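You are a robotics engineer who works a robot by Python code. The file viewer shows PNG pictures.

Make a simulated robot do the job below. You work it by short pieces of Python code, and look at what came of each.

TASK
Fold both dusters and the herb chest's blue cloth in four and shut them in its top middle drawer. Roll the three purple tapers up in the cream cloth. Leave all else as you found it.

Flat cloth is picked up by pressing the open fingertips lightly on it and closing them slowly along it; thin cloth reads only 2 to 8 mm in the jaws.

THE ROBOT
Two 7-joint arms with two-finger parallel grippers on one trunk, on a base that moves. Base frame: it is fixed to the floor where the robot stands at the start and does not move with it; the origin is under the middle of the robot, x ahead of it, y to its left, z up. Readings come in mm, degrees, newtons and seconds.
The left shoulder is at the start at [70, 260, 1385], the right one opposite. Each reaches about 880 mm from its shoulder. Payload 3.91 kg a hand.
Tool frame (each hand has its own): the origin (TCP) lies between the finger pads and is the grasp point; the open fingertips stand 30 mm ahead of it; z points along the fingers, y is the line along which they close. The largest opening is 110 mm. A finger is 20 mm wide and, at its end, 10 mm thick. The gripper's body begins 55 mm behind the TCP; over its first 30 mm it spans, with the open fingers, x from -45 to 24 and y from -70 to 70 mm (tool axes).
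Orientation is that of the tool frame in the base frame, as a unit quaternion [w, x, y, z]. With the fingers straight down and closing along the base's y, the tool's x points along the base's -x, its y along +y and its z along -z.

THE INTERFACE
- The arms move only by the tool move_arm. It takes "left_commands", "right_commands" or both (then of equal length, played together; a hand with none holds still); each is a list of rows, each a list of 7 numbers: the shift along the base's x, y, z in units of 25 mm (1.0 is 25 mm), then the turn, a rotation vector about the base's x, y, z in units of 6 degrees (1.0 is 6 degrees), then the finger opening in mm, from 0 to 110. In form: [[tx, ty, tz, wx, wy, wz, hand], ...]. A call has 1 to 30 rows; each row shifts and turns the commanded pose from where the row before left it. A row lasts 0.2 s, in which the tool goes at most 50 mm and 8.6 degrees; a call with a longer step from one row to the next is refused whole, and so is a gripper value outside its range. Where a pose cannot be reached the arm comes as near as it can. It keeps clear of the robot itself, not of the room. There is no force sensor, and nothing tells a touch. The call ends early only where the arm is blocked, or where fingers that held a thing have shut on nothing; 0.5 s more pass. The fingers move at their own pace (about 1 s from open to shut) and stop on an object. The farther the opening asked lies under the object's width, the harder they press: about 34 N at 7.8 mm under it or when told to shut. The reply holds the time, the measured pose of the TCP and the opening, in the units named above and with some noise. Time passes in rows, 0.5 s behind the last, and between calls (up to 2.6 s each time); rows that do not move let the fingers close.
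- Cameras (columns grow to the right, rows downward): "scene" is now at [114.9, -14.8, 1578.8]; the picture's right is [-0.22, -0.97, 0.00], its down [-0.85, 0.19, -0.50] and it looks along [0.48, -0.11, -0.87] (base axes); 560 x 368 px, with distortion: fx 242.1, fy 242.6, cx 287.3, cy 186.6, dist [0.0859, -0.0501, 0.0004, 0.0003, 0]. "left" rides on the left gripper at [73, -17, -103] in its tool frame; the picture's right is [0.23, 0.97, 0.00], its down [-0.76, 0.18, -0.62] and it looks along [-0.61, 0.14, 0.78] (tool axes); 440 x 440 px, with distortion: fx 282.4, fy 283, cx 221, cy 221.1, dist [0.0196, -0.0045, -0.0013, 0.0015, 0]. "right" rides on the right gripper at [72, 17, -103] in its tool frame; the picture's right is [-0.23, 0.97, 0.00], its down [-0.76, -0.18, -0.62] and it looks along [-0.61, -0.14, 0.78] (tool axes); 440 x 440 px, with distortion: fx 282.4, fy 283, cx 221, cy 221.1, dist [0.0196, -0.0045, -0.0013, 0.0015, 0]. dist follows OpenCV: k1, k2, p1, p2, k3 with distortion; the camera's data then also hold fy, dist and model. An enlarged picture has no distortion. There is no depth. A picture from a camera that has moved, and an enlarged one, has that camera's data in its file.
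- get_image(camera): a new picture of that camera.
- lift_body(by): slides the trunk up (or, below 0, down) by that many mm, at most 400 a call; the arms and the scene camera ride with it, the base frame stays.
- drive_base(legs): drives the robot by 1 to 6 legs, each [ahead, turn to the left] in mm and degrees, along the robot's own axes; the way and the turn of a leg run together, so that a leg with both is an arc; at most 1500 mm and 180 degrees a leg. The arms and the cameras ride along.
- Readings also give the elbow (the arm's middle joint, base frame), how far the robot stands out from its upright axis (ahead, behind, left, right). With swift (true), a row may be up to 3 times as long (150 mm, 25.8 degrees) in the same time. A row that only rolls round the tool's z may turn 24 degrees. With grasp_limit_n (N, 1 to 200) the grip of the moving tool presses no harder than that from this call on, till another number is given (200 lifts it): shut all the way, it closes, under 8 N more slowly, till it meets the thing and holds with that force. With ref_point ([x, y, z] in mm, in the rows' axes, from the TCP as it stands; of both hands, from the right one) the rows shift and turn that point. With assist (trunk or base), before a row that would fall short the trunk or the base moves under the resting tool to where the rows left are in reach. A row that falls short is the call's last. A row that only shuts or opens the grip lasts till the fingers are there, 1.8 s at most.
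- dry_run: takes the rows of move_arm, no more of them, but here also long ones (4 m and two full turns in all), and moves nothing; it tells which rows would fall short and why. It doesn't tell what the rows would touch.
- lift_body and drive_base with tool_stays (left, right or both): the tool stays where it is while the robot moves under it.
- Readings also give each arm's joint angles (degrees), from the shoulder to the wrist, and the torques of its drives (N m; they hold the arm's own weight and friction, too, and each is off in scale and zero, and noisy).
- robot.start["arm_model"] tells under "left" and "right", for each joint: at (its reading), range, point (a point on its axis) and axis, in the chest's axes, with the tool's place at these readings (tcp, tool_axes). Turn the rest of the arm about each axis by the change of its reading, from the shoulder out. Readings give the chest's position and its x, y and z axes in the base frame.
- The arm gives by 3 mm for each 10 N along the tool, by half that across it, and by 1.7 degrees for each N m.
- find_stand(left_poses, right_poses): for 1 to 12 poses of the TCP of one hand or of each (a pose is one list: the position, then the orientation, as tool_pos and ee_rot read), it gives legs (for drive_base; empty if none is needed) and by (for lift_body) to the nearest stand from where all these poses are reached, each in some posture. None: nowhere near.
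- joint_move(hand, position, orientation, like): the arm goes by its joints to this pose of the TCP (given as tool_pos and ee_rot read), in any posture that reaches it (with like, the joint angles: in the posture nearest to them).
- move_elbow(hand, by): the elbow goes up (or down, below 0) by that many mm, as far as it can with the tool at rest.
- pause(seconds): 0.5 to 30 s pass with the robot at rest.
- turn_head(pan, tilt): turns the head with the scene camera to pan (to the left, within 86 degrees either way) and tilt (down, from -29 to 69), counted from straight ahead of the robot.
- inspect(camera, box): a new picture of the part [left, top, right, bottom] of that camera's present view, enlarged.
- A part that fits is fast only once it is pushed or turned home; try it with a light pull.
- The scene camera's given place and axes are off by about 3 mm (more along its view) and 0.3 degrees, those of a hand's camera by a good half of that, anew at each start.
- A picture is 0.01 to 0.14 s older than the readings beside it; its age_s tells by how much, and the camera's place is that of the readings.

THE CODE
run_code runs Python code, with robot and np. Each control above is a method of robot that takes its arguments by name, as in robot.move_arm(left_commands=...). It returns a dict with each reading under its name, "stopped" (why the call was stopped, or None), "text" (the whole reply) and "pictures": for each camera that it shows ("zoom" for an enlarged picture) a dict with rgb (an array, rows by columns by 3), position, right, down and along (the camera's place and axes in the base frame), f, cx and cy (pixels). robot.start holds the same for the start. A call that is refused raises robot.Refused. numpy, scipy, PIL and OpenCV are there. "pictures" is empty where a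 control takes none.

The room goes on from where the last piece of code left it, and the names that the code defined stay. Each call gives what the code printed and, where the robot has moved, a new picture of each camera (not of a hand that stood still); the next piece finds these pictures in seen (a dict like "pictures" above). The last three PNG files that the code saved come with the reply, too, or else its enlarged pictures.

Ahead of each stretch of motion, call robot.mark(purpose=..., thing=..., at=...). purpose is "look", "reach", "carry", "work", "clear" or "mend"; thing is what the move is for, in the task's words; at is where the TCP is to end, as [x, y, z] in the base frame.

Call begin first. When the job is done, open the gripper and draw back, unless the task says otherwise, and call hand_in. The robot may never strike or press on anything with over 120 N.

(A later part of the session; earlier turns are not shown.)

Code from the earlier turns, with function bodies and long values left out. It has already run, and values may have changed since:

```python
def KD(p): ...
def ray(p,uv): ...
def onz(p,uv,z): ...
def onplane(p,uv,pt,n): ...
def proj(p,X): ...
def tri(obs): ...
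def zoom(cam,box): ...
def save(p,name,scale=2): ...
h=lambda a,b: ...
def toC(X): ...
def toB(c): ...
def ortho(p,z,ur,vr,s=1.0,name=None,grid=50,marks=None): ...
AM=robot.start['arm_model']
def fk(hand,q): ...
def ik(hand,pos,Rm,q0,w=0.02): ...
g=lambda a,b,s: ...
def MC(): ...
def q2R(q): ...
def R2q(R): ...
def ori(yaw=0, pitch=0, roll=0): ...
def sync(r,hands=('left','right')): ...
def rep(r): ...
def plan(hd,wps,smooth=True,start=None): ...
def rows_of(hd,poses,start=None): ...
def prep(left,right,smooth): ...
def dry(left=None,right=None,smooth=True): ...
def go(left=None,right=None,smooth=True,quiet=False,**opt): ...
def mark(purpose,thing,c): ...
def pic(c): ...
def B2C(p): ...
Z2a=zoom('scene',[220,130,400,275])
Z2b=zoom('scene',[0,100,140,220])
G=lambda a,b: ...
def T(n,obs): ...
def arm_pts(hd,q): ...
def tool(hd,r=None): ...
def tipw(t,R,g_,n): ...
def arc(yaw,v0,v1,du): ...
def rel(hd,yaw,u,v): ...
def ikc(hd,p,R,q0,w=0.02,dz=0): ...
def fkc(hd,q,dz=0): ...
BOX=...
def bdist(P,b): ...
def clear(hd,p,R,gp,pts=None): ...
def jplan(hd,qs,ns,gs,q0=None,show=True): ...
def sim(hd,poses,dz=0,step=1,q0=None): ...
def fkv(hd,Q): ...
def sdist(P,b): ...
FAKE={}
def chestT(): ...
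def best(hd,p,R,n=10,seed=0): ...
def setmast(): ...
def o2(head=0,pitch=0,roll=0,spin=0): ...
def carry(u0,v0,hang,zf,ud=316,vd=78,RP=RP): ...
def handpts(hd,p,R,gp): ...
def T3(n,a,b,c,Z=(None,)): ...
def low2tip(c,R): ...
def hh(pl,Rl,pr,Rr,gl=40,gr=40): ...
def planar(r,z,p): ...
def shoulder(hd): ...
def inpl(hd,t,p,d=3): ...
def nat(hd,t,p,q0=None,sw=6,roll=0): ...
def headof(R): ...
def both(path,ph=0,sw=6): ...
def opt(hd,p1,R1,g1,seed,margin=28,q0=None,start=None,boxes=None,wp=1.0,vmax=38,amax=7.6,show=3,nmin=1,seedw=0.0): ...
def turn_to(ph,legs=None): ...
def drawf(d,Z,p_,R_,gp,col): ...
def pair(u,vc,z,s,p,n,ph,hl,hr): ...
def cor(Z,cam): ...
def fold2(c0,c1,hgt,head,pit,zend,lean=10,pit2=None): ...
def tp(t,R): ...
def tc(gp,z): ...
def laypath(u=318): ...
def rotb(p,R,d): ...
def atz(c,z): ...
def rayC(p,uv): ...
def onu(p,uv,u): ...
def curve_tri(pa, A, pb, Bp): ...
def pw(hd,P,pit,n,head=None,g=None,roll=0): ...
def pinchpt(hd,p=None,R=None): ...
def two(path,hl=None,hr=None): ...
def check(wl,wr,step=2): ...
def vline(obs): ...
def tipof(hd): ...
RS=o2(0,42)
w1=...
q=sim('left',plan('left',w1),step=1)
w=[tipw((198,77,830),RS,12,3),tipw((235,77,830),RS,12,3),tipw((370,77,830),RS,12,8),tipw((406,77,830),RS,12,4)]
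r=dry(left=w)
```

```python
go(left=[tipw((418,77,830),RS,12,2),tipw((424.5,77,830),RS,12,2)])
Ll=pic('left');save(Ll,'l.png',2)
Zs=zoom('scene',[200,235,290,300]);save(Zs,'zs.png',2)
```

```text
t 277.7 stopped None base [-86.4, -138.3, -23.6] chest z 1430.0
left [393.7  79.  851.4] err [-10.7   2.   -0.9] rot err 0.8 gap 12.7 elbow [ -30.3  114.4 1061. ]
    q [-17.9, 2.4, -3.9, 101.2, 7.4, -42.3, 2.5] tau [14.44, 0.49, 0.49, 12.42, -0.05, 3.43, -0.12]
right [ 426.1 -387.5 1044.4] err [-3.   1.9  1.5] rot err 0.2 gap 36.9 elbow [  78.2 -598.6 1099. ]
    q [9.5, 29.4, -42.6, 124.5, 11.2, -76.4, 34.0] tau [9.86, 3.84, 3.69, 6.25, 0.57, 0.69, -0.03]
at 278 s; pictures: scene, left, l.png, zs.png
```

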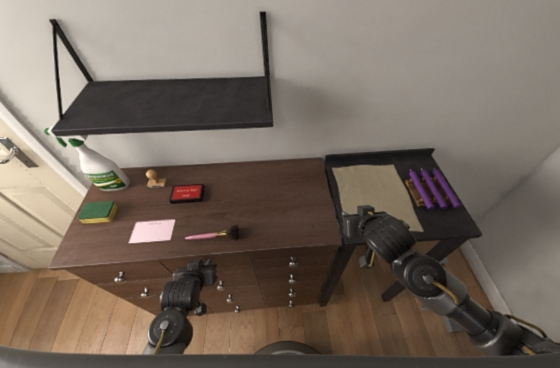

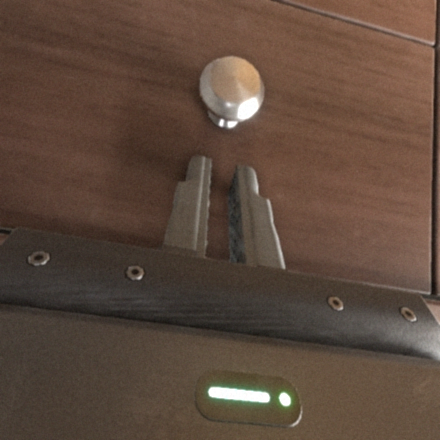

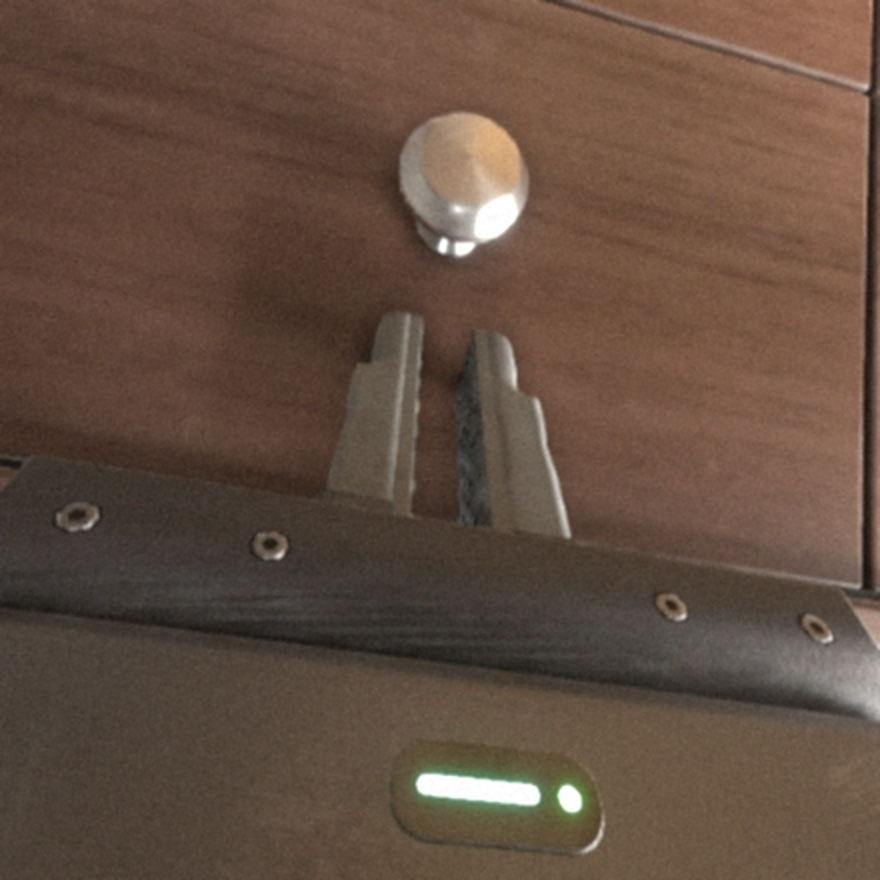

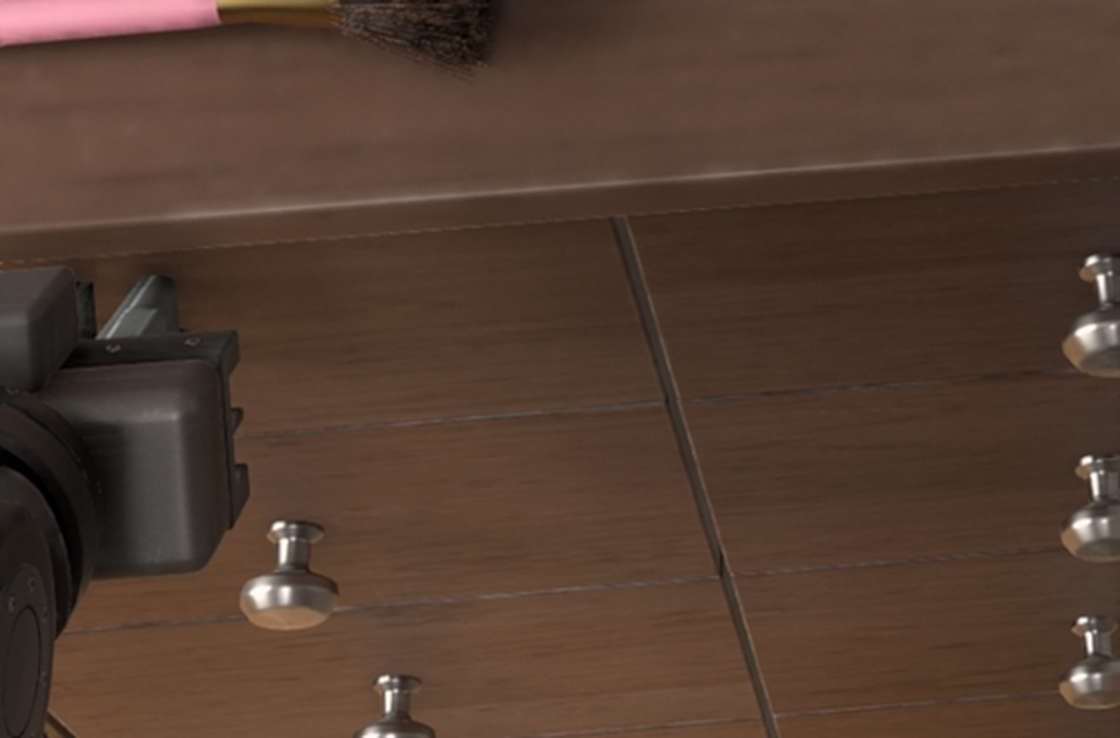

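```python
w=[tipw((400,77,832),RS,12,2),tipw((350,60,880),o2(0,44),20,2),tipw((350,30,975),o2(-5,46),30,3)]
mark('clear','top middle drawer',w[-1][0])
sim('left',plan('left',w),step=2)
r=dry(left=w)
if 'every' in r['text']:
    go(left=w)
    Zs=zoom('scene',[320,135,490,255]);save(Zs,'zs.png',2)
    Zt=zoom('scene',[398,160,472,218]);save(Zt,'zt.png',2)
    S=pic('scene');save(S,'s.png',2)
```

```text
1 [394.9  77.  852.8] q [-17.9   2.4  -3.9 101.2   7.1 -41.5   2.8] e0 elb [ -33.4  114.3 1060.7] chest 0
3 [350.5  70.7 871.7] q [-25.2   1.3  -5.1 109.    9.8 -40.9   0.1] e0 elb [ -80.1  110.6 1074.4] dP 1
5 [328.8  51.  929.9] q [-30.   -1.4  -7.4 121.5  13.9 -46.3  -7.4] e0 elb [-110.9   94.  1086.9] chest 55
7 [328.5  31.9 995.8] q [-30.1  -6.   -8.5 132.9  17.  -55.9 -18.2] e0 elb [-113.2   62.8 1089.4] mast 49
left_commands 7 max step 38.2 mm 1.8 deg
every row is in reach
t 279.8 stopped None base [-86.2, -138.4, -23.7] chest z 1429.9
left [328.5  33.1 995.2] err [-0.   1.2 -0.6] rot err 0.4 gap 30.4 elbow [-112.9   68.7 1090. ]
    q [-30.6, -5.1, -9.2, 133.3, 17.6, -55.8, -17.4] tau [-1.56, -2.11, -1.31, 8.03, -0.55, 0.63, 0.02]
right [ 429.4 -387.4 1043.1] err [0.3 2.  0.2] rot err 0.2 gap 36.9 elbow [  78.2 -598.6 1099. ]
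    q [9.5, 29.4, -42.6, 124.5, 11.2, -76.4, 34.0] tau [9.68, 3.16, 3.44, 6.37, 0.53, 0.7, -0.01]
at 280 s; pictures: scene, right, left, zs.png, zt.png, s.png
```

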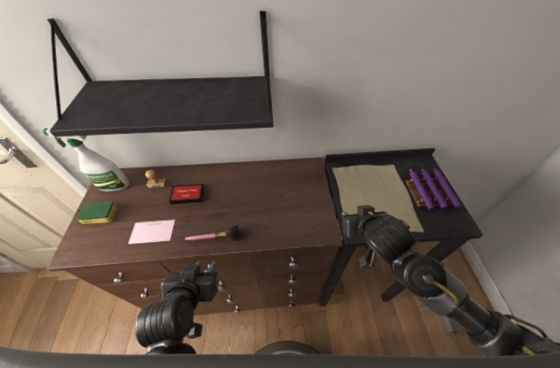

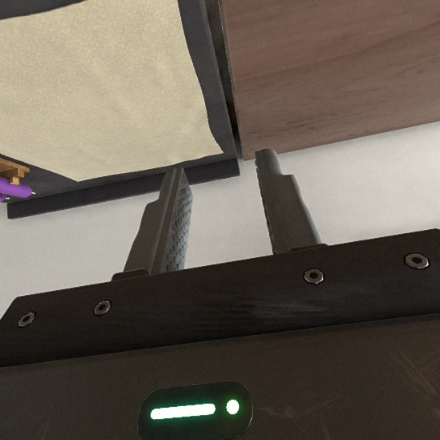

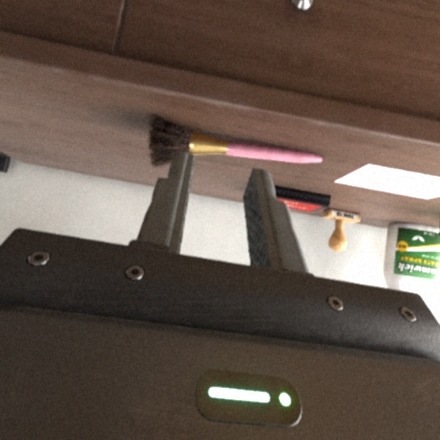

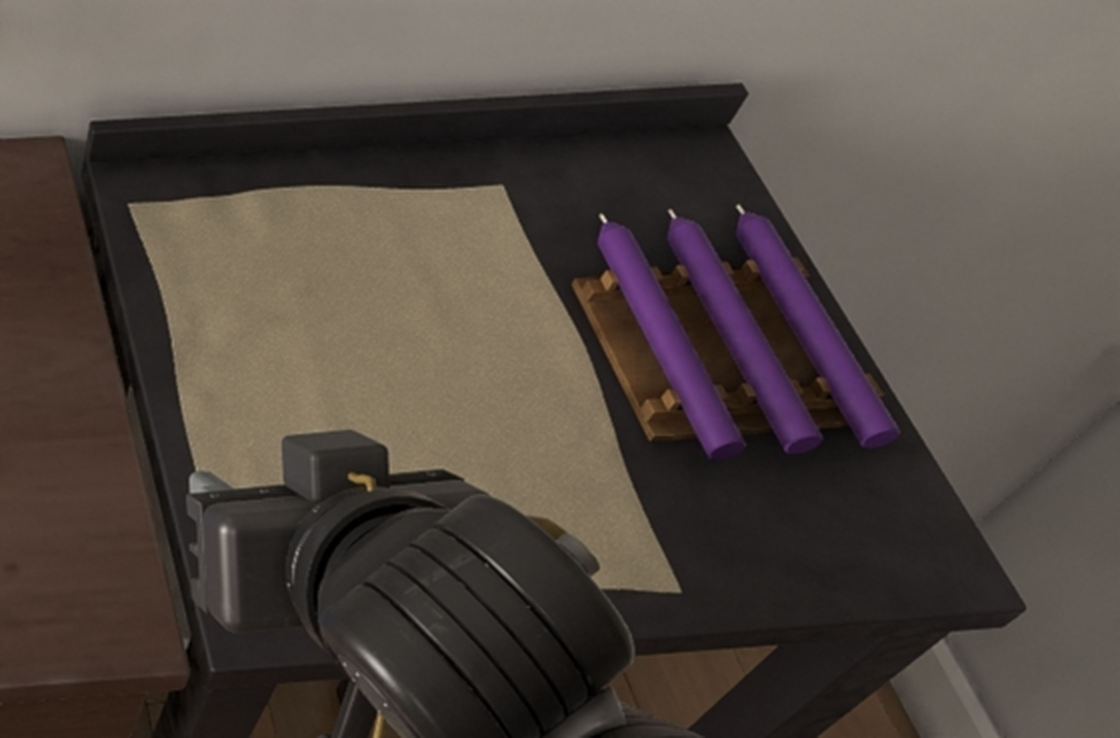

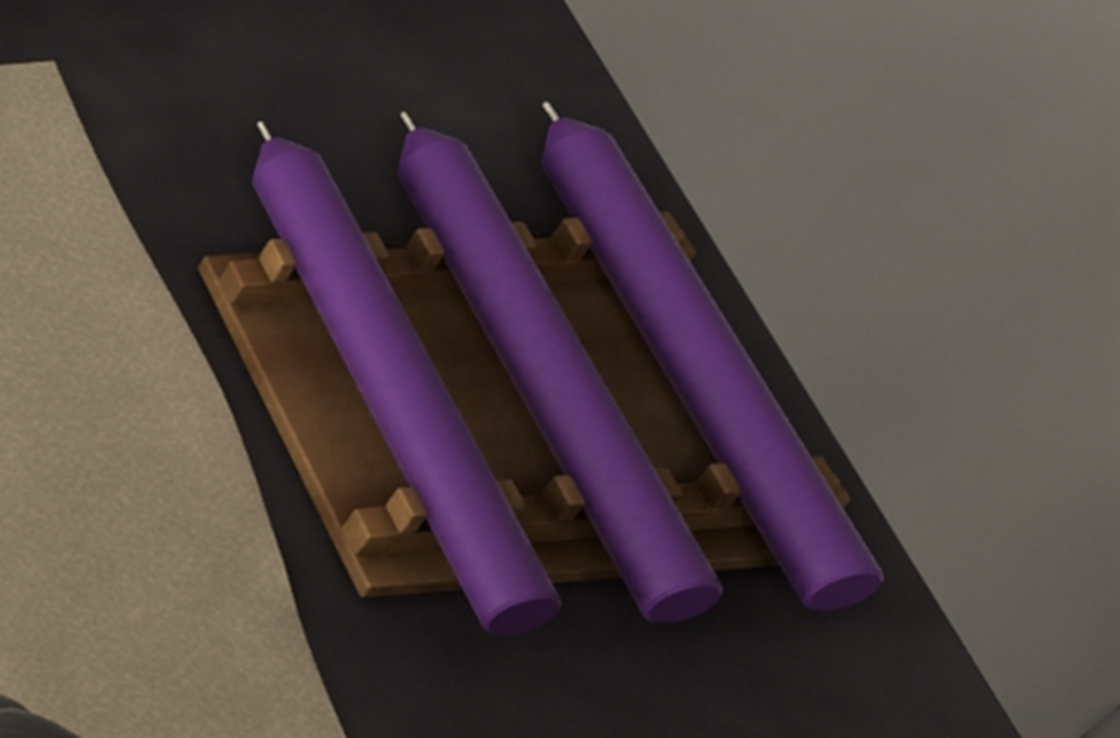

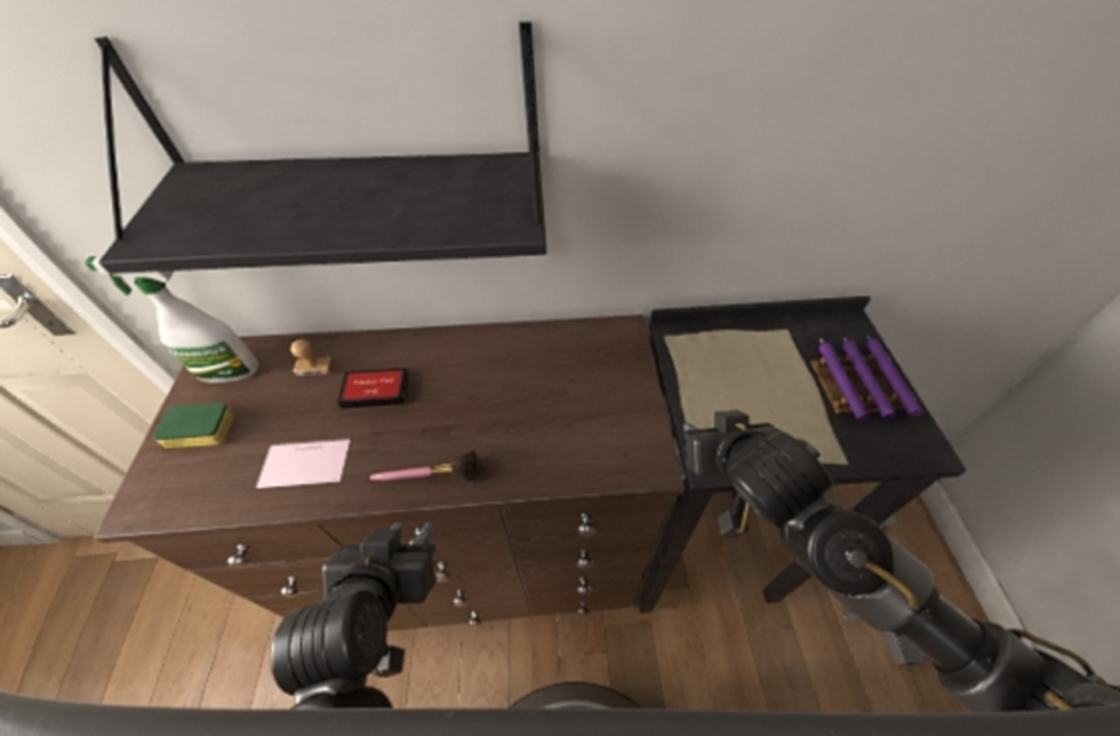

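```python
for nm in ['Z2a','Z2b','Z4c','Z1c','Zc']:
    p=globals()[nm];print(nm,toC(p['position']),p['rgb'].shape,p['f'])
save(Z2a,'a.png',2);save(Z2b,'b.png',2)
ortho(Zs,902,(390,820),(-860,-360),2,'o.png',grid=50)
for k in ('dR','dL','dF','dP','dB','knob'): BOX.pop(k,None)
m=AM['right'];pts=np.array(m['point']);print([round(np.linalg.norm(pts[i+1]-pts[i]),1) for i in range(6)],np.linalg.norm(np.array(m['tcp'])-pts[5]))
```

```text
Z2a [ 173.3 -266.9 1591.6] (369, 560, 3) 622.8
Z2b [ 173.3 -266.9 1591.6] (369, 560, 3) 759.2
Z4c [ 192.7 -162.8 1589.3] (369, 560, 3) 697.9
Z1c [ 125.6  -13.  1602.8] (369, 560, 3) 1059.7
Zc [ 425.6 -301.9 1028.7] (440, 440, 3) 313.4
[np.float64(72.4), np.float64(113.5), np.float64(266.7), np.float64(234.1), np.float64(77.5), np.float64(55.0)] 190.0
at 280 s; pictures: a.png, b.png, o.png
```

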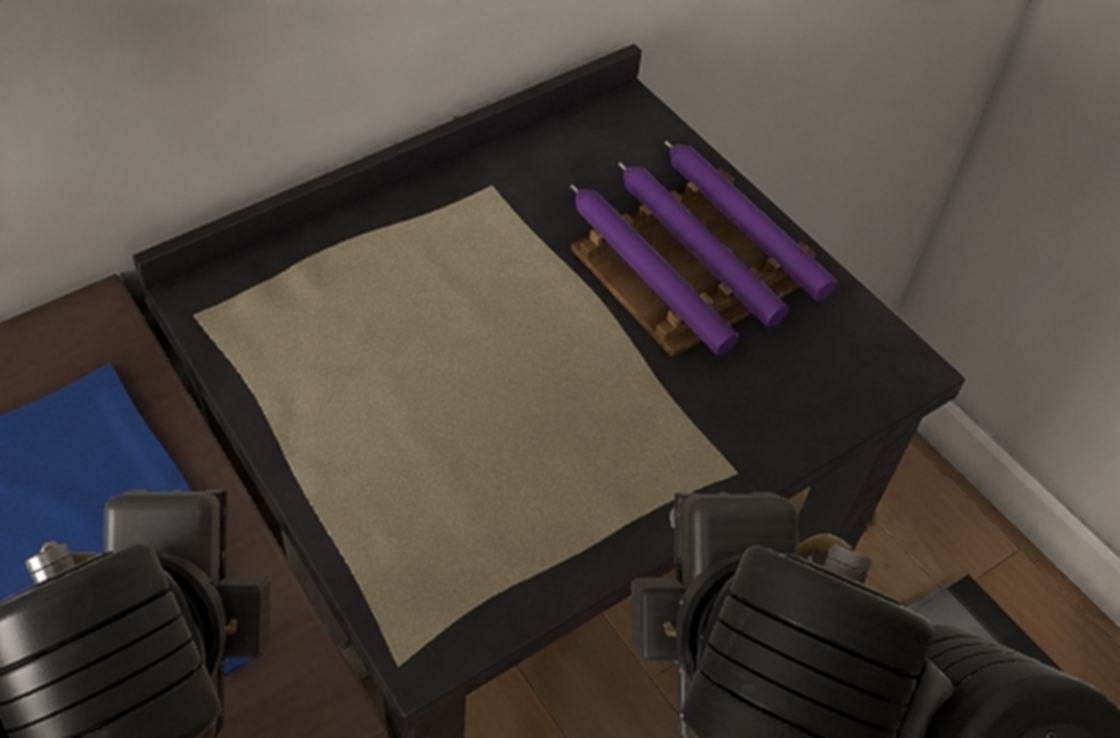

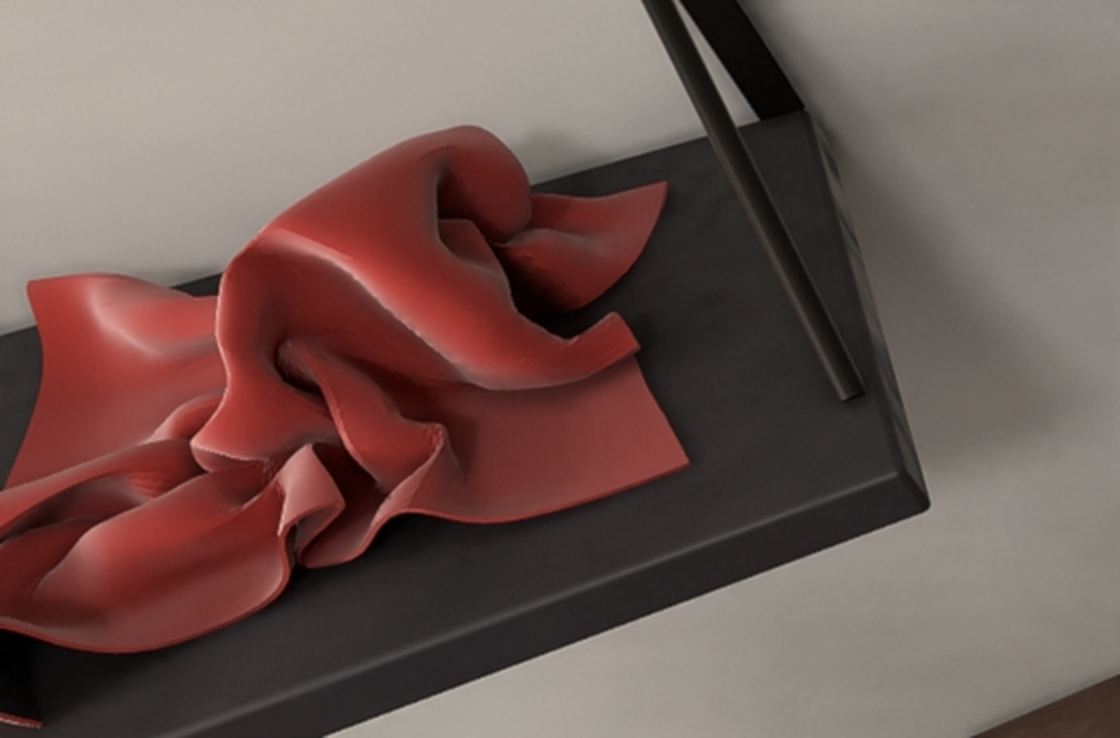

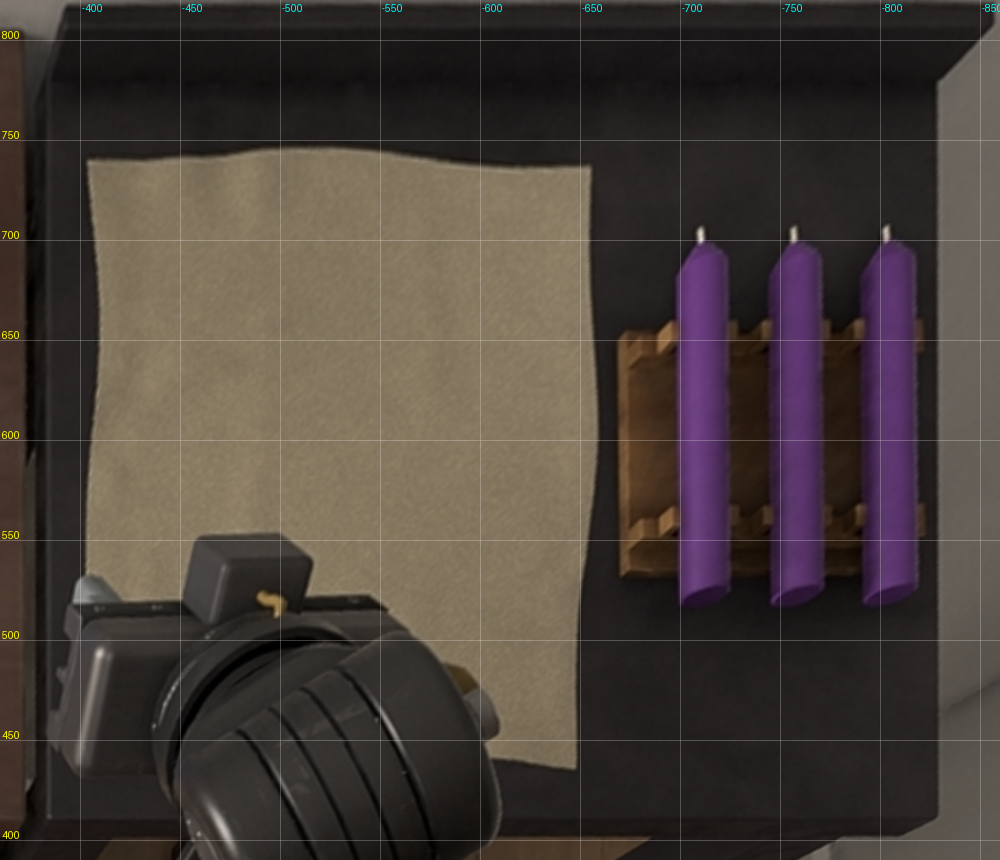

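```python
Zr=zoom('right',[0,140,80,220]);save(Zr,'zr.png',2)
for k,(a,b) in enumerate([((261,124),(573,186)),((404,114),(621,164)),((546,104),(667,143))]):
    T('wick%d'%k,[(Zt,h(*a)),(Z2a,h(*b))])
def marg(hd,q):
    rg=np.array(AM[hd]['range']);m=np.minimum(q-rg[:,0],rg[:,1]-q);return m
def ev(hd,t,R,seed=None):
    b=best(hd,tp(t,R),R,n=5)
    return ('X%.0f'%b[1] if b[0] else 'ok')+' '+str(b[2].round().astype(int))
for (u0,ph,z) in [(95,-5,1430),(95,-15,1430),(50,-8,1430),(50,-8,1350)]:
    FAKE['s']=(u0,-168,ph,z);print('stand',u0,ph,z,shoulder('right'))
    for p in (10,22):
        print('  pitch',p,'pick1',ev('right',(590,-692,920),o2(0,p)),'pick3',ev('right',(590,-781,920),o2(0,p)))
        for s in (90,-90):
            print('     place',s,ev('right',(515,-525,905),o2(s,p)),ev('right',(580,-525,905),o2(s,p)))
FAKE.clear()
```

```text
wick0 [ 695.4 -702.8  912.5] [0.5, 0.5]
wick1 [ 693.7 -746.6  915. ] [0.7, 0.7]
wick2 [ 687.9 -785.7  922.3] [0.8, 0.8]
stand 95 -5 1430 [ 142.1 -433.1 1430. ]
  pitch 10 pick1 ok [ 26   9  18  75  51 -95 -76] pick3 ok [ 34  14  32  60  43 -88 -82]
     place 90 ok [  11   -6   24   98   -3 -111 -115] ok [  21   -5   25   85  -13 -107 -104]
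     place -90 ok [   9   17  -22  100   32 -108   74] ok [  19   13  -22   86   36 -105   68]
  pitch 22 pick1 ok [ 22   0  48  86 -24 -88 -29] pick3 ok [ 27  11  54  71 -31 -84 -29]
     place 90 ok [ 32  44 -40  83 -81 -16  12] ok [  26   -7   40   79  -12 -110 -115]
     place -90 ok [  13   23  -36  100   21 -109   96] ok [  22   18  -36   86   25 -105   89]
stand 95 -15 1430 [  95.3 -437.3 1430. ]
  pitch 10 pick1 ok [ 30   5  21  69 -24 -91 -12] pick3 ok [ 38  15  23  50 -30 -82 -13]
     place 90 ok [  17   -9   16   89  -12 -108 -106] ok [  26   -5    5   74   12 -102 -119]
     place -90 ok [  17    9  -27   92   22 -105   78] ok [  26    4  -26   76   24 -100   74]
  pitch 22 pick1 ok [ 25   3  31  76 -38 -82  -7] pick3 ok [ 32  17  28  56 -48 -71   1]
     place 90 ok [  22  -13   30   84  -11 -112 -117] ok [  30   -8   20   68   11 -105 -128]
     place -90 ok [  22   15  -45   90   21 -107   93] ok [  29    8  -43   75   25 -101   85]
stand 50 -8 1430 [  83.1 -435.2 1430. ]
  pitch 10 pick1 ok [ 31  10  26  65 -25 -89 -11] pick3 ok [ 39  21  26  45 -29 -79 -12]
     place 90 ok [  19   -6   22   86  -13 -107 -105] ok [  29   -2   11   70   13 -101 -119]
     place -90 ok [  19   12  -25   88   35 -105   69] ok [ 31   5 -27  66  59 -99  45]
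  pitch 22 pick1 ok [ 26   8  34  72 -38 -80  -5] pick3 ok [ 32  22  30  52 -47 -68   3]
     place 90 ok [  25   -9   37   81  -12 -111 -116] ok [  37   -2   45   55  -54 -103  -77]
     place -90 ok [  22   17  -39   88   24 -106   90] ok [ 34   7 -45  62  65 -99  52]
stand 50 -8 1350 [  83.1 -435.2 1350. ]
  pitch 10 pick1 ok [  33    8   22   78    0 -103  -31] pick3 ok [ 44  16  18  56  44 -95 -75]
     place 90 ok [ 62  42 -73  88 -81 -12  33] ok [ 66  33 -74  68 -81 -10  22]
     place -90 ok [  77   32 -101   92  -81  -17 -126] ok [  77   25  -97   73  -81  -16 -139]
  pitch 22 pick1 ok [ 30   2  33  87  -3 -96 -37] pick3 ok [ 40  10  33  68  43 -90 -84]
     place 90 ok [ 54  44 -60  82 -81  -5  21] ok [ 62  34 -65  60 -81  -2  11]
     place -90 ok [  84   21 -117   91  -81  -16 -114] ok [  82   16 -112   72  -81  -14 -129]
at 280 s; pictures: zr.png
```

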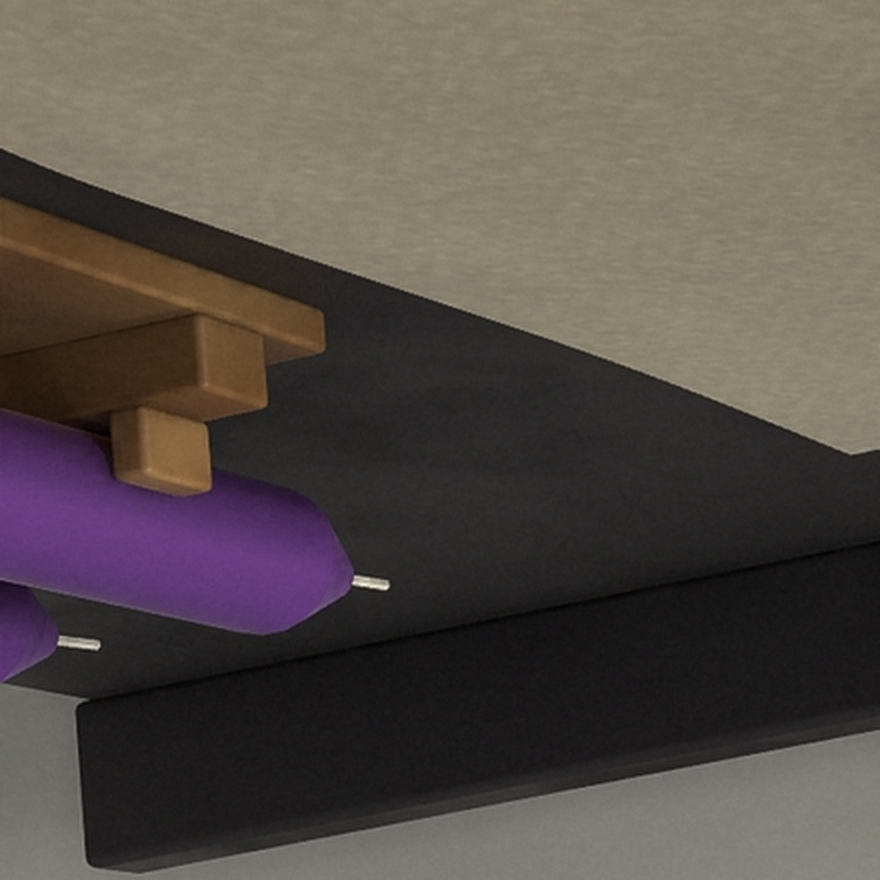

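```python
Zrc=cor(Zr,'right')
W0_=T('wick0',[(Zt,h(261,124)),(Zrc,h(388,585))]);W1_=T('wick1',[(Zt,h(404,114)),(Zrc,h(99,646))])
T('clothBR',[(Zt,h(54,62)),(Zrc,h(850,455))])
T('rack corner top',[(Zt,h(202,258)),(Zrc,h(325,350))])
zc=(W0_[2]+W1_[2])/2
for a,b in [((261,124),(523,616)),((404,114),(683,605)),((546,104),(844,593))]:
    A_=toC(onz(Zt,h(*a),zc));B_=toC(onz(Zt,h(*b),zc));print(A_,B_,np.linalg.norm(A_-B_))
# diameter from silhouette
def dia(p,a,b,X):
    o,d1=ray(p,h(*a));_,d2=ray(p,h(*b));ax=MC()@np.array([1,0,0.])
    n1=np.cross(d1,ax);n2=np.cross(d2,ax);n1/=np.linalg.norm(n1);n2/=np.linalg.norm(n2);v=toB(X)-o
    return abs(v@n1),abs(v@n2)
print(dia(Zt,(366,400),(442,380),[590,W0_[1],zc]))
for (u0,ph,z) in [(60,-42,1430),(60,-50,1430),(95,-47,1430),(95,-55,1430)]:
    FAKE['s']=(u0,-168,ph,z);print('stand',u0,ph,z,shoulder('left'),shoulder('right'))
    print('  L pinch',ev('left',(457,-420,905),o2(-55,35)),'end',ev('left',(585,-425,935),o2(-48,20)))
    print('  R pinch',ev('right',(455,-622,905),o2(-10,35)),'end',ev('right',(585,-622,935),o2(-8,25)))
    for u in (500,620,700,770): print('  stroke',u,ev('left',(u,-525,922),o2(0,0)),ev('left',(u,-525,922),o2(180,0)),'R',ev('right',(u,-525,922),o2(0,0)))
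FAKE.clear()
```

```text
wick0 [ 685.  -690.3  926.8] [2.1, 2.1]
wick1 [ 685.7 -735.1  926.9] [2.1, 2.1]
clothBR [ 735.1 -652.8  903.2] [1.5, 1.5]
rack corner top [ 649.5 -666.3  908.1] [1.4, 1.4]
[ 683.8 -692.   926.8] [ 506.8 -693.7  926.8] 176.9831877222124
[ 684.3 -736.7  926.8] [ 506.8 -738.   926.8] 177.5083277349581
[ 684.8 -781.4  926.8] [ 507.  -783.   926.8] 177.7792013520194
(np.float64(7.348789911296181), np.float64(12.14028859180828))
stand 60 -42 1430 [ 286.   -21.6 1430. ] [ -62.  -408.1 1430. ]
  L pinch ok [ 11  18 -58 106  22 -71  26] end ok [ 15  -1 -17  94   8 -89   3]
  R pinch ok [ 17   1 -16  82 -29 -60  15] end ok [ 43 -13 -18  43 -17 -62   5]
  stroke 500 ok [ 31 -14 -24  63  13 -97  57] ok [ 39 -13 -11  51 -60 -93 -61] R X2 [ 53 -14 -36  29 -67 -68  57]
  stroke 620 ok [ 46 -11 -10  39   6 -86  51] ok [ 53  -6 -14  28 -38 -78 -88] R X90 [ 54 -14 -38  30 -52 -61  45]
  stroke 700 X19 [ 61  -8  -4  10   0 -70  51] X19 [  61   -8   -4   10    0  -70 -129] R X152 [ 56 -14 -43  31 -47 -54  45]
  stroke 770 X56 [ 62  -4  -2  10   0 -68  46] X56 [  62   -4   -2   10    0  -68 -134] R X208 [ 57 -14 -47  31 -45 -48  47]
stand 60 -50 1430 [ 304.2  -54.5 1430. ] [ -94.2 -388.7 1430. ]
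  L pinch ok [  2  18 -50 111  40 -70   8] end ok [ 10   4 -14 101  26 -91 -10]
  R pinch ok [ 22  -5 -22  73 -26 -58  11] end X22 [ 55 -14 -48  27 -37 -40  40]
  stroke 500 ok [  28   -7  -25   73   31 -102   45] ok [  26   -8  -18   75    6 -102 -117] R X48 [ 60 -14 -70  38 -72 -37  79]
  stroke 620 ok [ 38  -4  -7  56  10 -94  48] ok [ 50   4 -11  36 -65 -78 -61] R X137 [ 58 -14 -64  38 -60 -41  67]
  stroke 700 ok [ 51   0   0  32   3 -82  47] ok [  54    4   -4   25  -26  -77 -106] R X199 [ 59 -14 -67  39 -53 -37  65]
  stroke 770 X27 [ 61   4   2  10   0 -69  45] X27 [  61    4    2   10    0  -69 -135] R X255 [ 60 -14 -70  39 -48 -33  66]
stand 95 -47 1430 [ 332.9  -41.9 1430. ] [ -47.4 -396.5 1430. ]
  L pinch ok [ 18  22 -78 109  48 -75  25] end ok [ 11   5 -25 102  28 -92  -4]
  R pinch ok [ 16  -1 -17  83 -32 -61  14] end ok [ 40 -14 -20  48 -19 -64   4]
  stroke 500 ok [  27  -10  -31   72   31 -102   49] ok [  26  -10  -24   74    7 -102 -114] R X36 [ 27 -14 -33  70   1 -97 -12]
  stroke 620 ok [ 36  -8 -12  58  11 -95  50] ok [ 48  -1 -12  39 -66 -81 -58] R X94 [ 55 -14 -52  34 -61 -51  60]
  stroke 700 ok [ 48  -5  -4  37   5 -85  48] ok [ 54   0  -9  26 -36 -77 -92] R X154 [ 56 -14 -56  35 -55 -46  58]
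  stroke 770 X19 [ 61  -1   0  10   0 -70  48] X19 [  61   -1    0   10    0  -70 -132] R X209 [ 58 -14 -60  36 -50 -41  59]
stand 95 -55 1430 [ 348.1  -76.2 1430. ] [ -77.8 -374.5 1430. ]
  L pinch ok [  38   33 -106  115   38  -81   65] end ok [  3   5  -9 109   5 -93  11]
  R pinch ok [ 21  -6 -23  75 -29 -59   9] end X22 [ 56 -14 -59  32 -42 -36  50]
  stroke 500 ok [  22   -4  -22   83   17 -106   61] ok [  21   -5  -18   84    7 -106 -113] R X48 [ 61 -14 -79  45 -74 -31  85]
  stroke 620 ok [  30   -1   -7   70   14 -100   49] ok [  35   -2   12   60  -60 -100  -74] R X138 [ 59 -14 -74  44 -62 -34  75]
  stroke 700 ok [ 39   1   1  55   9 -94  44] ok [ 46   9   1  40 -57 -84 -76] R X199 [ 59 -14 -74  45 -55 -33  71]
  stroke 770 ok [ 51   6   5  31   2 -82  44] ok [  51    6    5   31    1  -82 -134] R X255 [ 60 -14 -76  45 -49 -31  70]
at 280 s; pictures: none, as the robot has not moved
```

```python
mark('reach','purple tapers',tp((592,-692.5,920),o2(0,10)))
r=turn_to(-15,legs=[[130,0],[0,-10.5]]);rep(r)
Zs=zoom('scene',[270,130,450,290]);save(Zs,'zs.png',2)
S=pic('scene');save(S,'s.png',2)
Rr=pic('right');save(Rr,'r.png',2)
```

```text
base [  45.4 -164.8    0. ] heading -4.5 stopped in leg 1: the robot was blocked (the scanner: something stands in the base's way); the commanded pose is now the measured one
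t 284.3 stopped stopped in leg 1: the robot was blocked (the scanner: something stands in the base's way); the commanded pose is now the measured one base [-11.3, -170.6, -23.7] chest z 1429.9
left [409.8  26.1 995.4] err [0. 0. 0.] rot err 0.0 gap 30.4 elbow [ -31.5   63.1 1090. ]
    q [-30.6, -5.0, -9.1, 133.3, 17.5, -55.7, -17.3] tau [-1.76, -2.46, -1.36, 8.03, -0.42, 0.59, -0.03]
right [ 510.3 -394.6 1043. ] err [0. 0. 0.] rot err 0.0 gap 36.9 elbow [ 158.9 -605.4 1099. ]
    q [9.5, 29.4, -42.6, 124.5, 11.2, -76.4, 34.0] tau [9.94, 3.5, 3.67, 6.36, 0.5, 0.66, 0.0]
at 284 s; pictures: scene, right, left, zs.png, s.png, r.png
```

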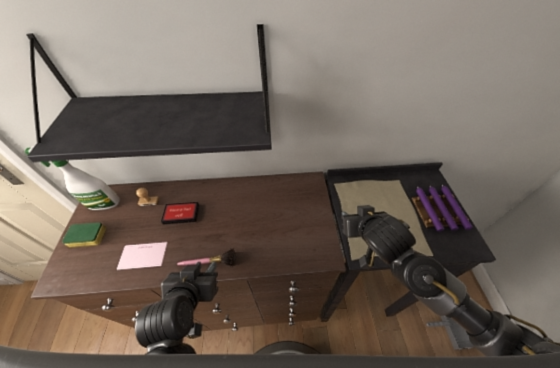

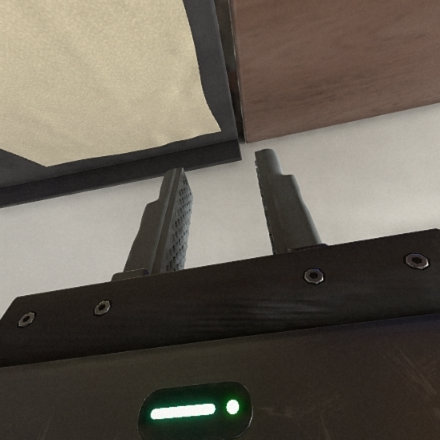

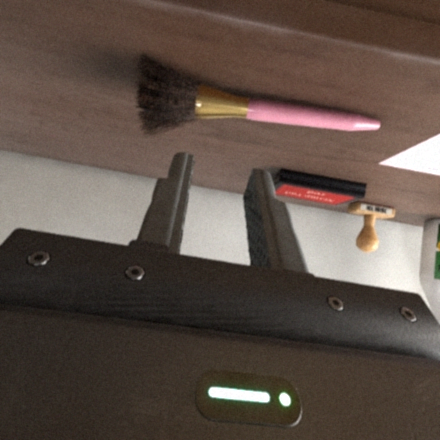

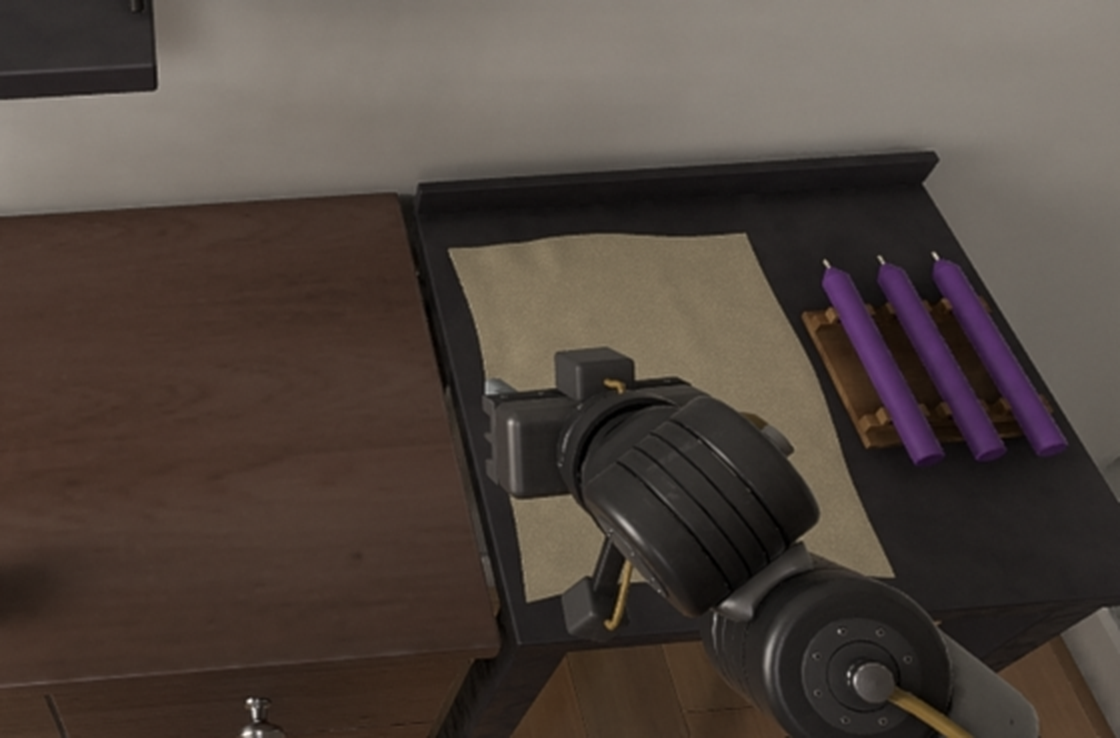

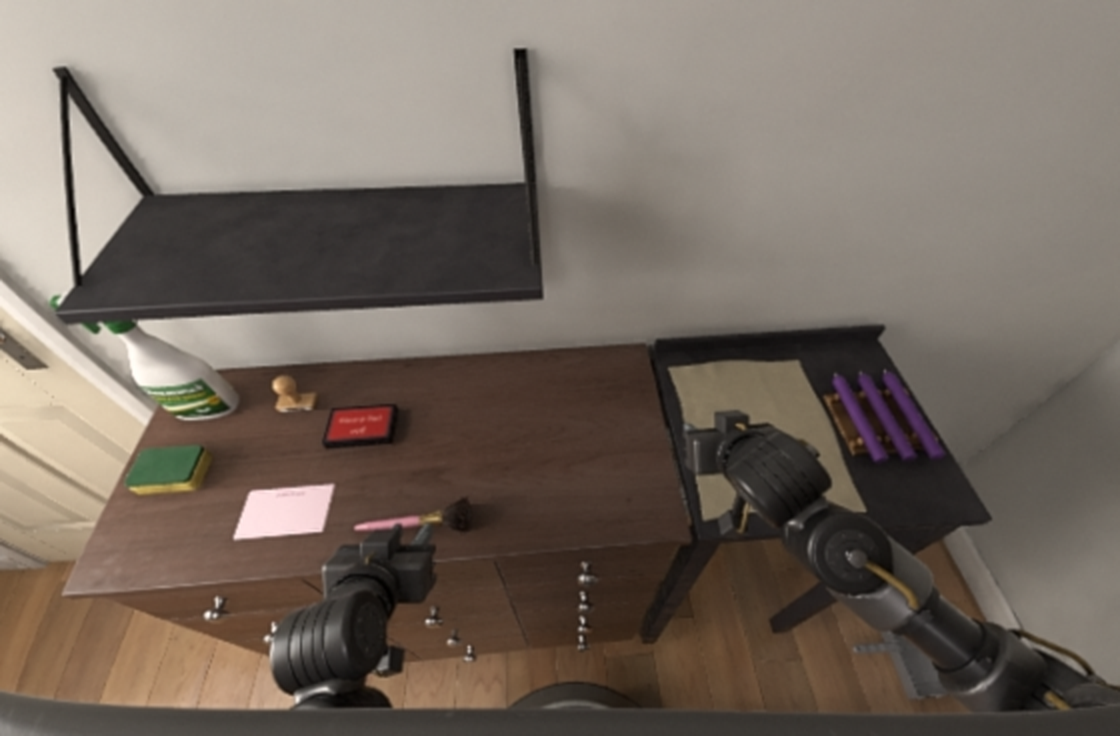

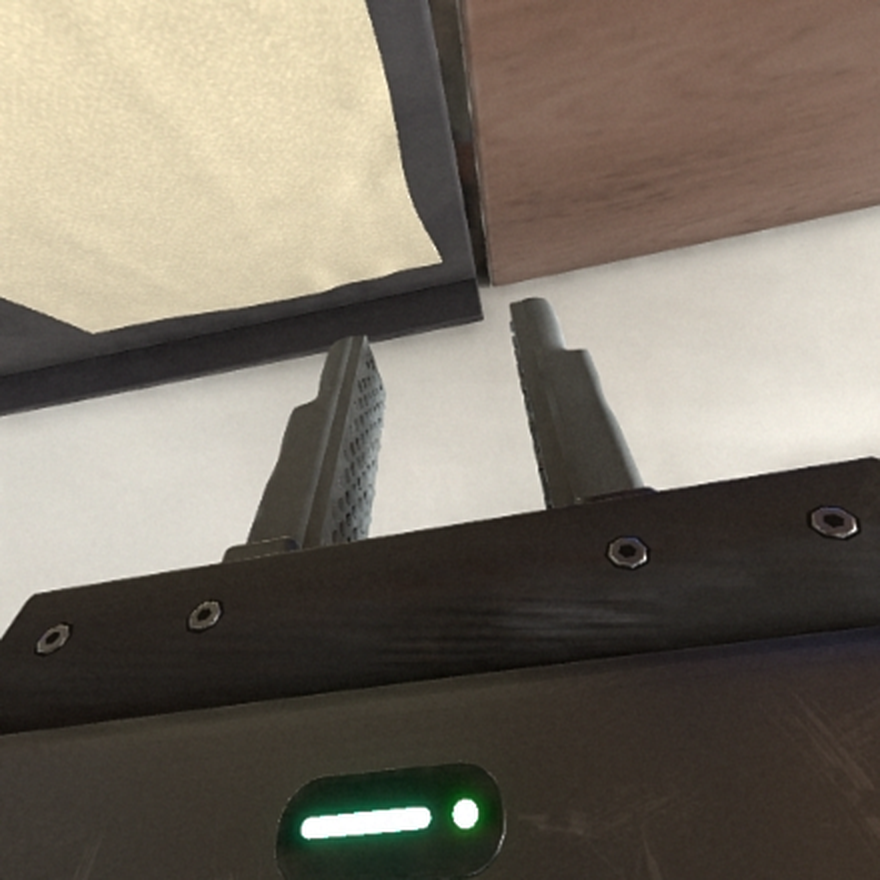

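```python
print(shoulder('right'))
for p in (10,14,18):
    print('pitch',p,'pick1',ev('right',(592,-692,920),o2(0,p)),'pick3',ev('right',(592,-782,920),o2(0,p)))
    print('     place',ev('right',(502,-527,906),o2(-90,p)),ev('right',(570,-527,906),o2(-90,p)),ev('right',(502,-527,950),o2(-90,p)))
Zt2=zoom('scene',[403,172,483,242]);save(Zt2,'zt.png',2)
ortho(Zt2,927,(480,710),(-820,-650),4.5,'o.png',grid=25)
```

```text
[  94.2 -431.5 1429.9]
pitch 10 pick1 ok [ 29  11  30  67 -24 -90 -13] pick3 ok [ 37  23  31  47 -30 -81 -13]
     place ok [  14   15  -22   93   34 -107   70] ok [  25   10  -20   77   37 -102   63] ok [  70   37  -96   93  -81  -23 -127]
pitch 14 pick1 ok [ 28  10  34  70 -27 -87 -12] pick3 ok [ 34  22  34  50 -34 -78 -10]
     place ok [  16   18  -28   93   34 -107   75] ok [  25   12  -26   77   38 -102   68] ok [  73   34 -102   93  -81  -23 -123]
pitch 18 pick1 ok [ 26   9  37  72 -32 -84 -11] pick3 ok [ 32  22  36  53 -40 -75  -6]
     place ok [  16   19  -29   94   24 -107   86] ok [  25   13  -28   78   26 -102   80] ok [  76   30 -109   93  -81  -23 -118]
at 284 s; pictures: zt.png, o.png
```

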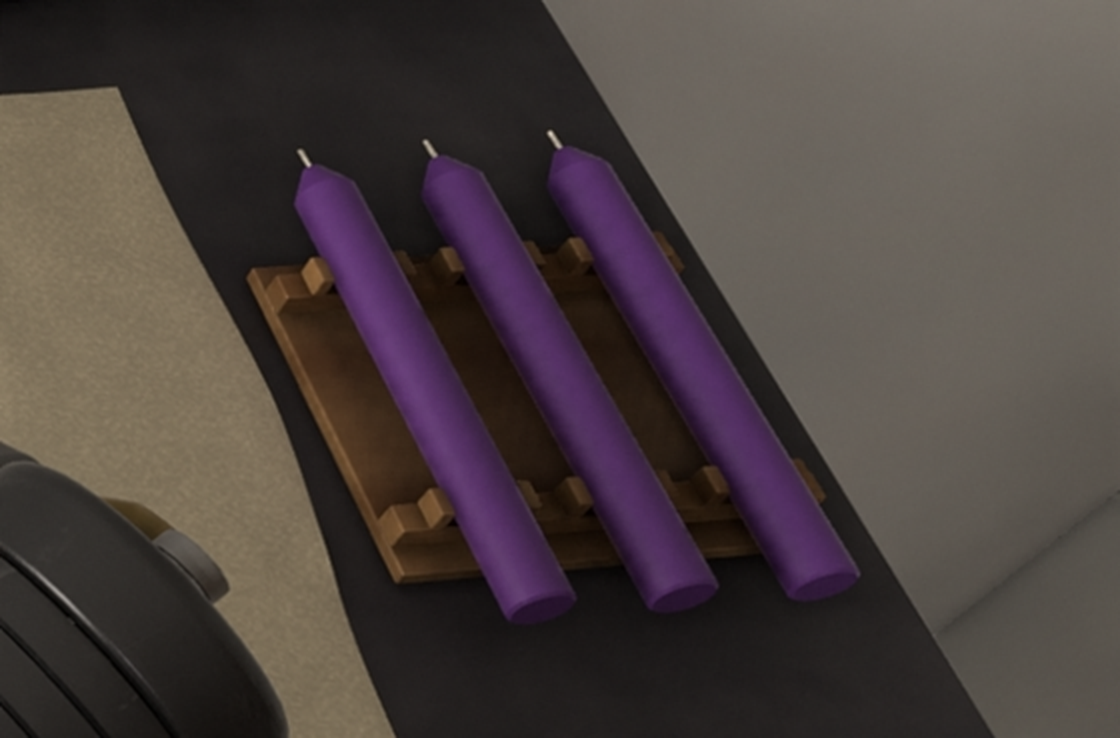

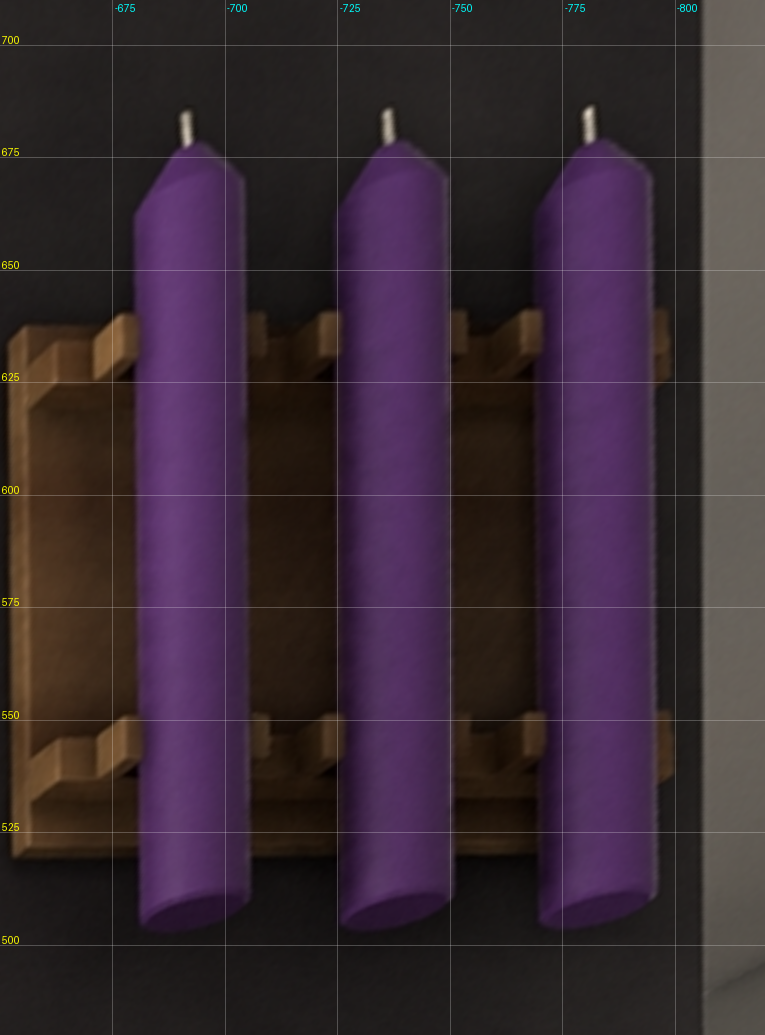

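```python
BOX['rack']=((505,690),(-810,-660),(890,938));BOX['lip']=((778,800),(-835,-380),(890,935))
RT=o2(0.5,10)
pre=tp((588,-692.5,958),RT)
J=opt('right',pre,RT,32,[27,10,28,72,-20,-92,-13],seedw=0.3,margin=20,show=2)
r=dry(right=J)
```

```text
opt right rows 9 len 314 straight 312 turn 44 q end [ 30.1   9.2  31.4  74.7 -17.1 -97.4 -20.7] end err 0.0
1 [ 523.  -425.9 1034.3] q [  7.3  25.1 -33.2 121.3   7.8 -80.1  27.8] e0 elb [ 152.3 -581.7 1086.2] side 101
3 [ 545.6 -490.1 1018.8] q [  7.1  16.2 -15.9 113.6   3.3 -85.9  13.2] e0 elb [ 160.4 -534.8 1070.7] side 82
5 [ 563.8 -556.1 1005.4] q [ 11.6   9.6   0.1 103.9  -0.9 -90.4  -1. ] e0 elb [ 194.1 -502.9 1070.7] side 68
7 [ 577.2 -623.6  994.2] q [ 19.6   6.8  15.4  91.5  -5.2 -94.  -14.3] e0 elb [ 242.9 -496.9 1086.8] rack 29
9 [ 582.8 -692.5  987.5] q [ 29.8   9.3  29.4  75.1  -9.4 -97.4 -26.4] e0 elb [ 294.8 -524.2 1121.3] rack 18
right_commands 9 max step 34.9 mm 6.1 deg
every row is in reach
at 284 s; pictures: scene
```

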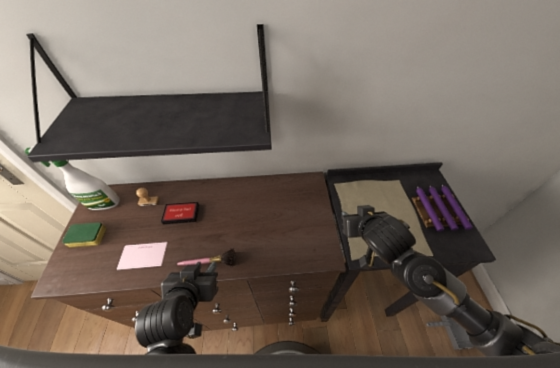

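```python
go(right=J)
Rr=pic('right');save(Rr,'r.png',2)
ortho(cor(Rr,'right'),927,(480,710),(-820,-650),4.5,'o.png',grid=25)
Zs=zoom('scene',[300,160,450,300]);ortho(Zs,903,(400,790),(-700,-370),2.2,'o2.png',grid=50)
```

```text
t 286.5 stopped None base [-11.3, -170.6, -23.7] chest z 1429.9
left [410.   25.6 995.4] err [ 0.2 -0.6  0. ] rot err 0.1 gap 30.4 elbow [ -31.5   63.1 1090. ]
    q [-30.6, -5.0, -9.1, 133.3, 17.5, -55.7, -17.3] tau [-1.35, -2.88, -1.15, 8.06, -0.35, 0.54, -0.07]
right [ 583.2 -692.9  987. ] err [ 0.4 -0.4 -0.5] rot err 0.4 gap 33.8 elbow [ 296.1 -524.8 1122. ]
    q [30.0, 9.2, 30.0, 74.7, -11.4, -97.6, -25.1] tau [17.69, 6.63, -1.44, 7.06, -0.06, 0.31, -0.02]
at 287 s; pictures: scene, right, r.png, o.png, o2.png
```

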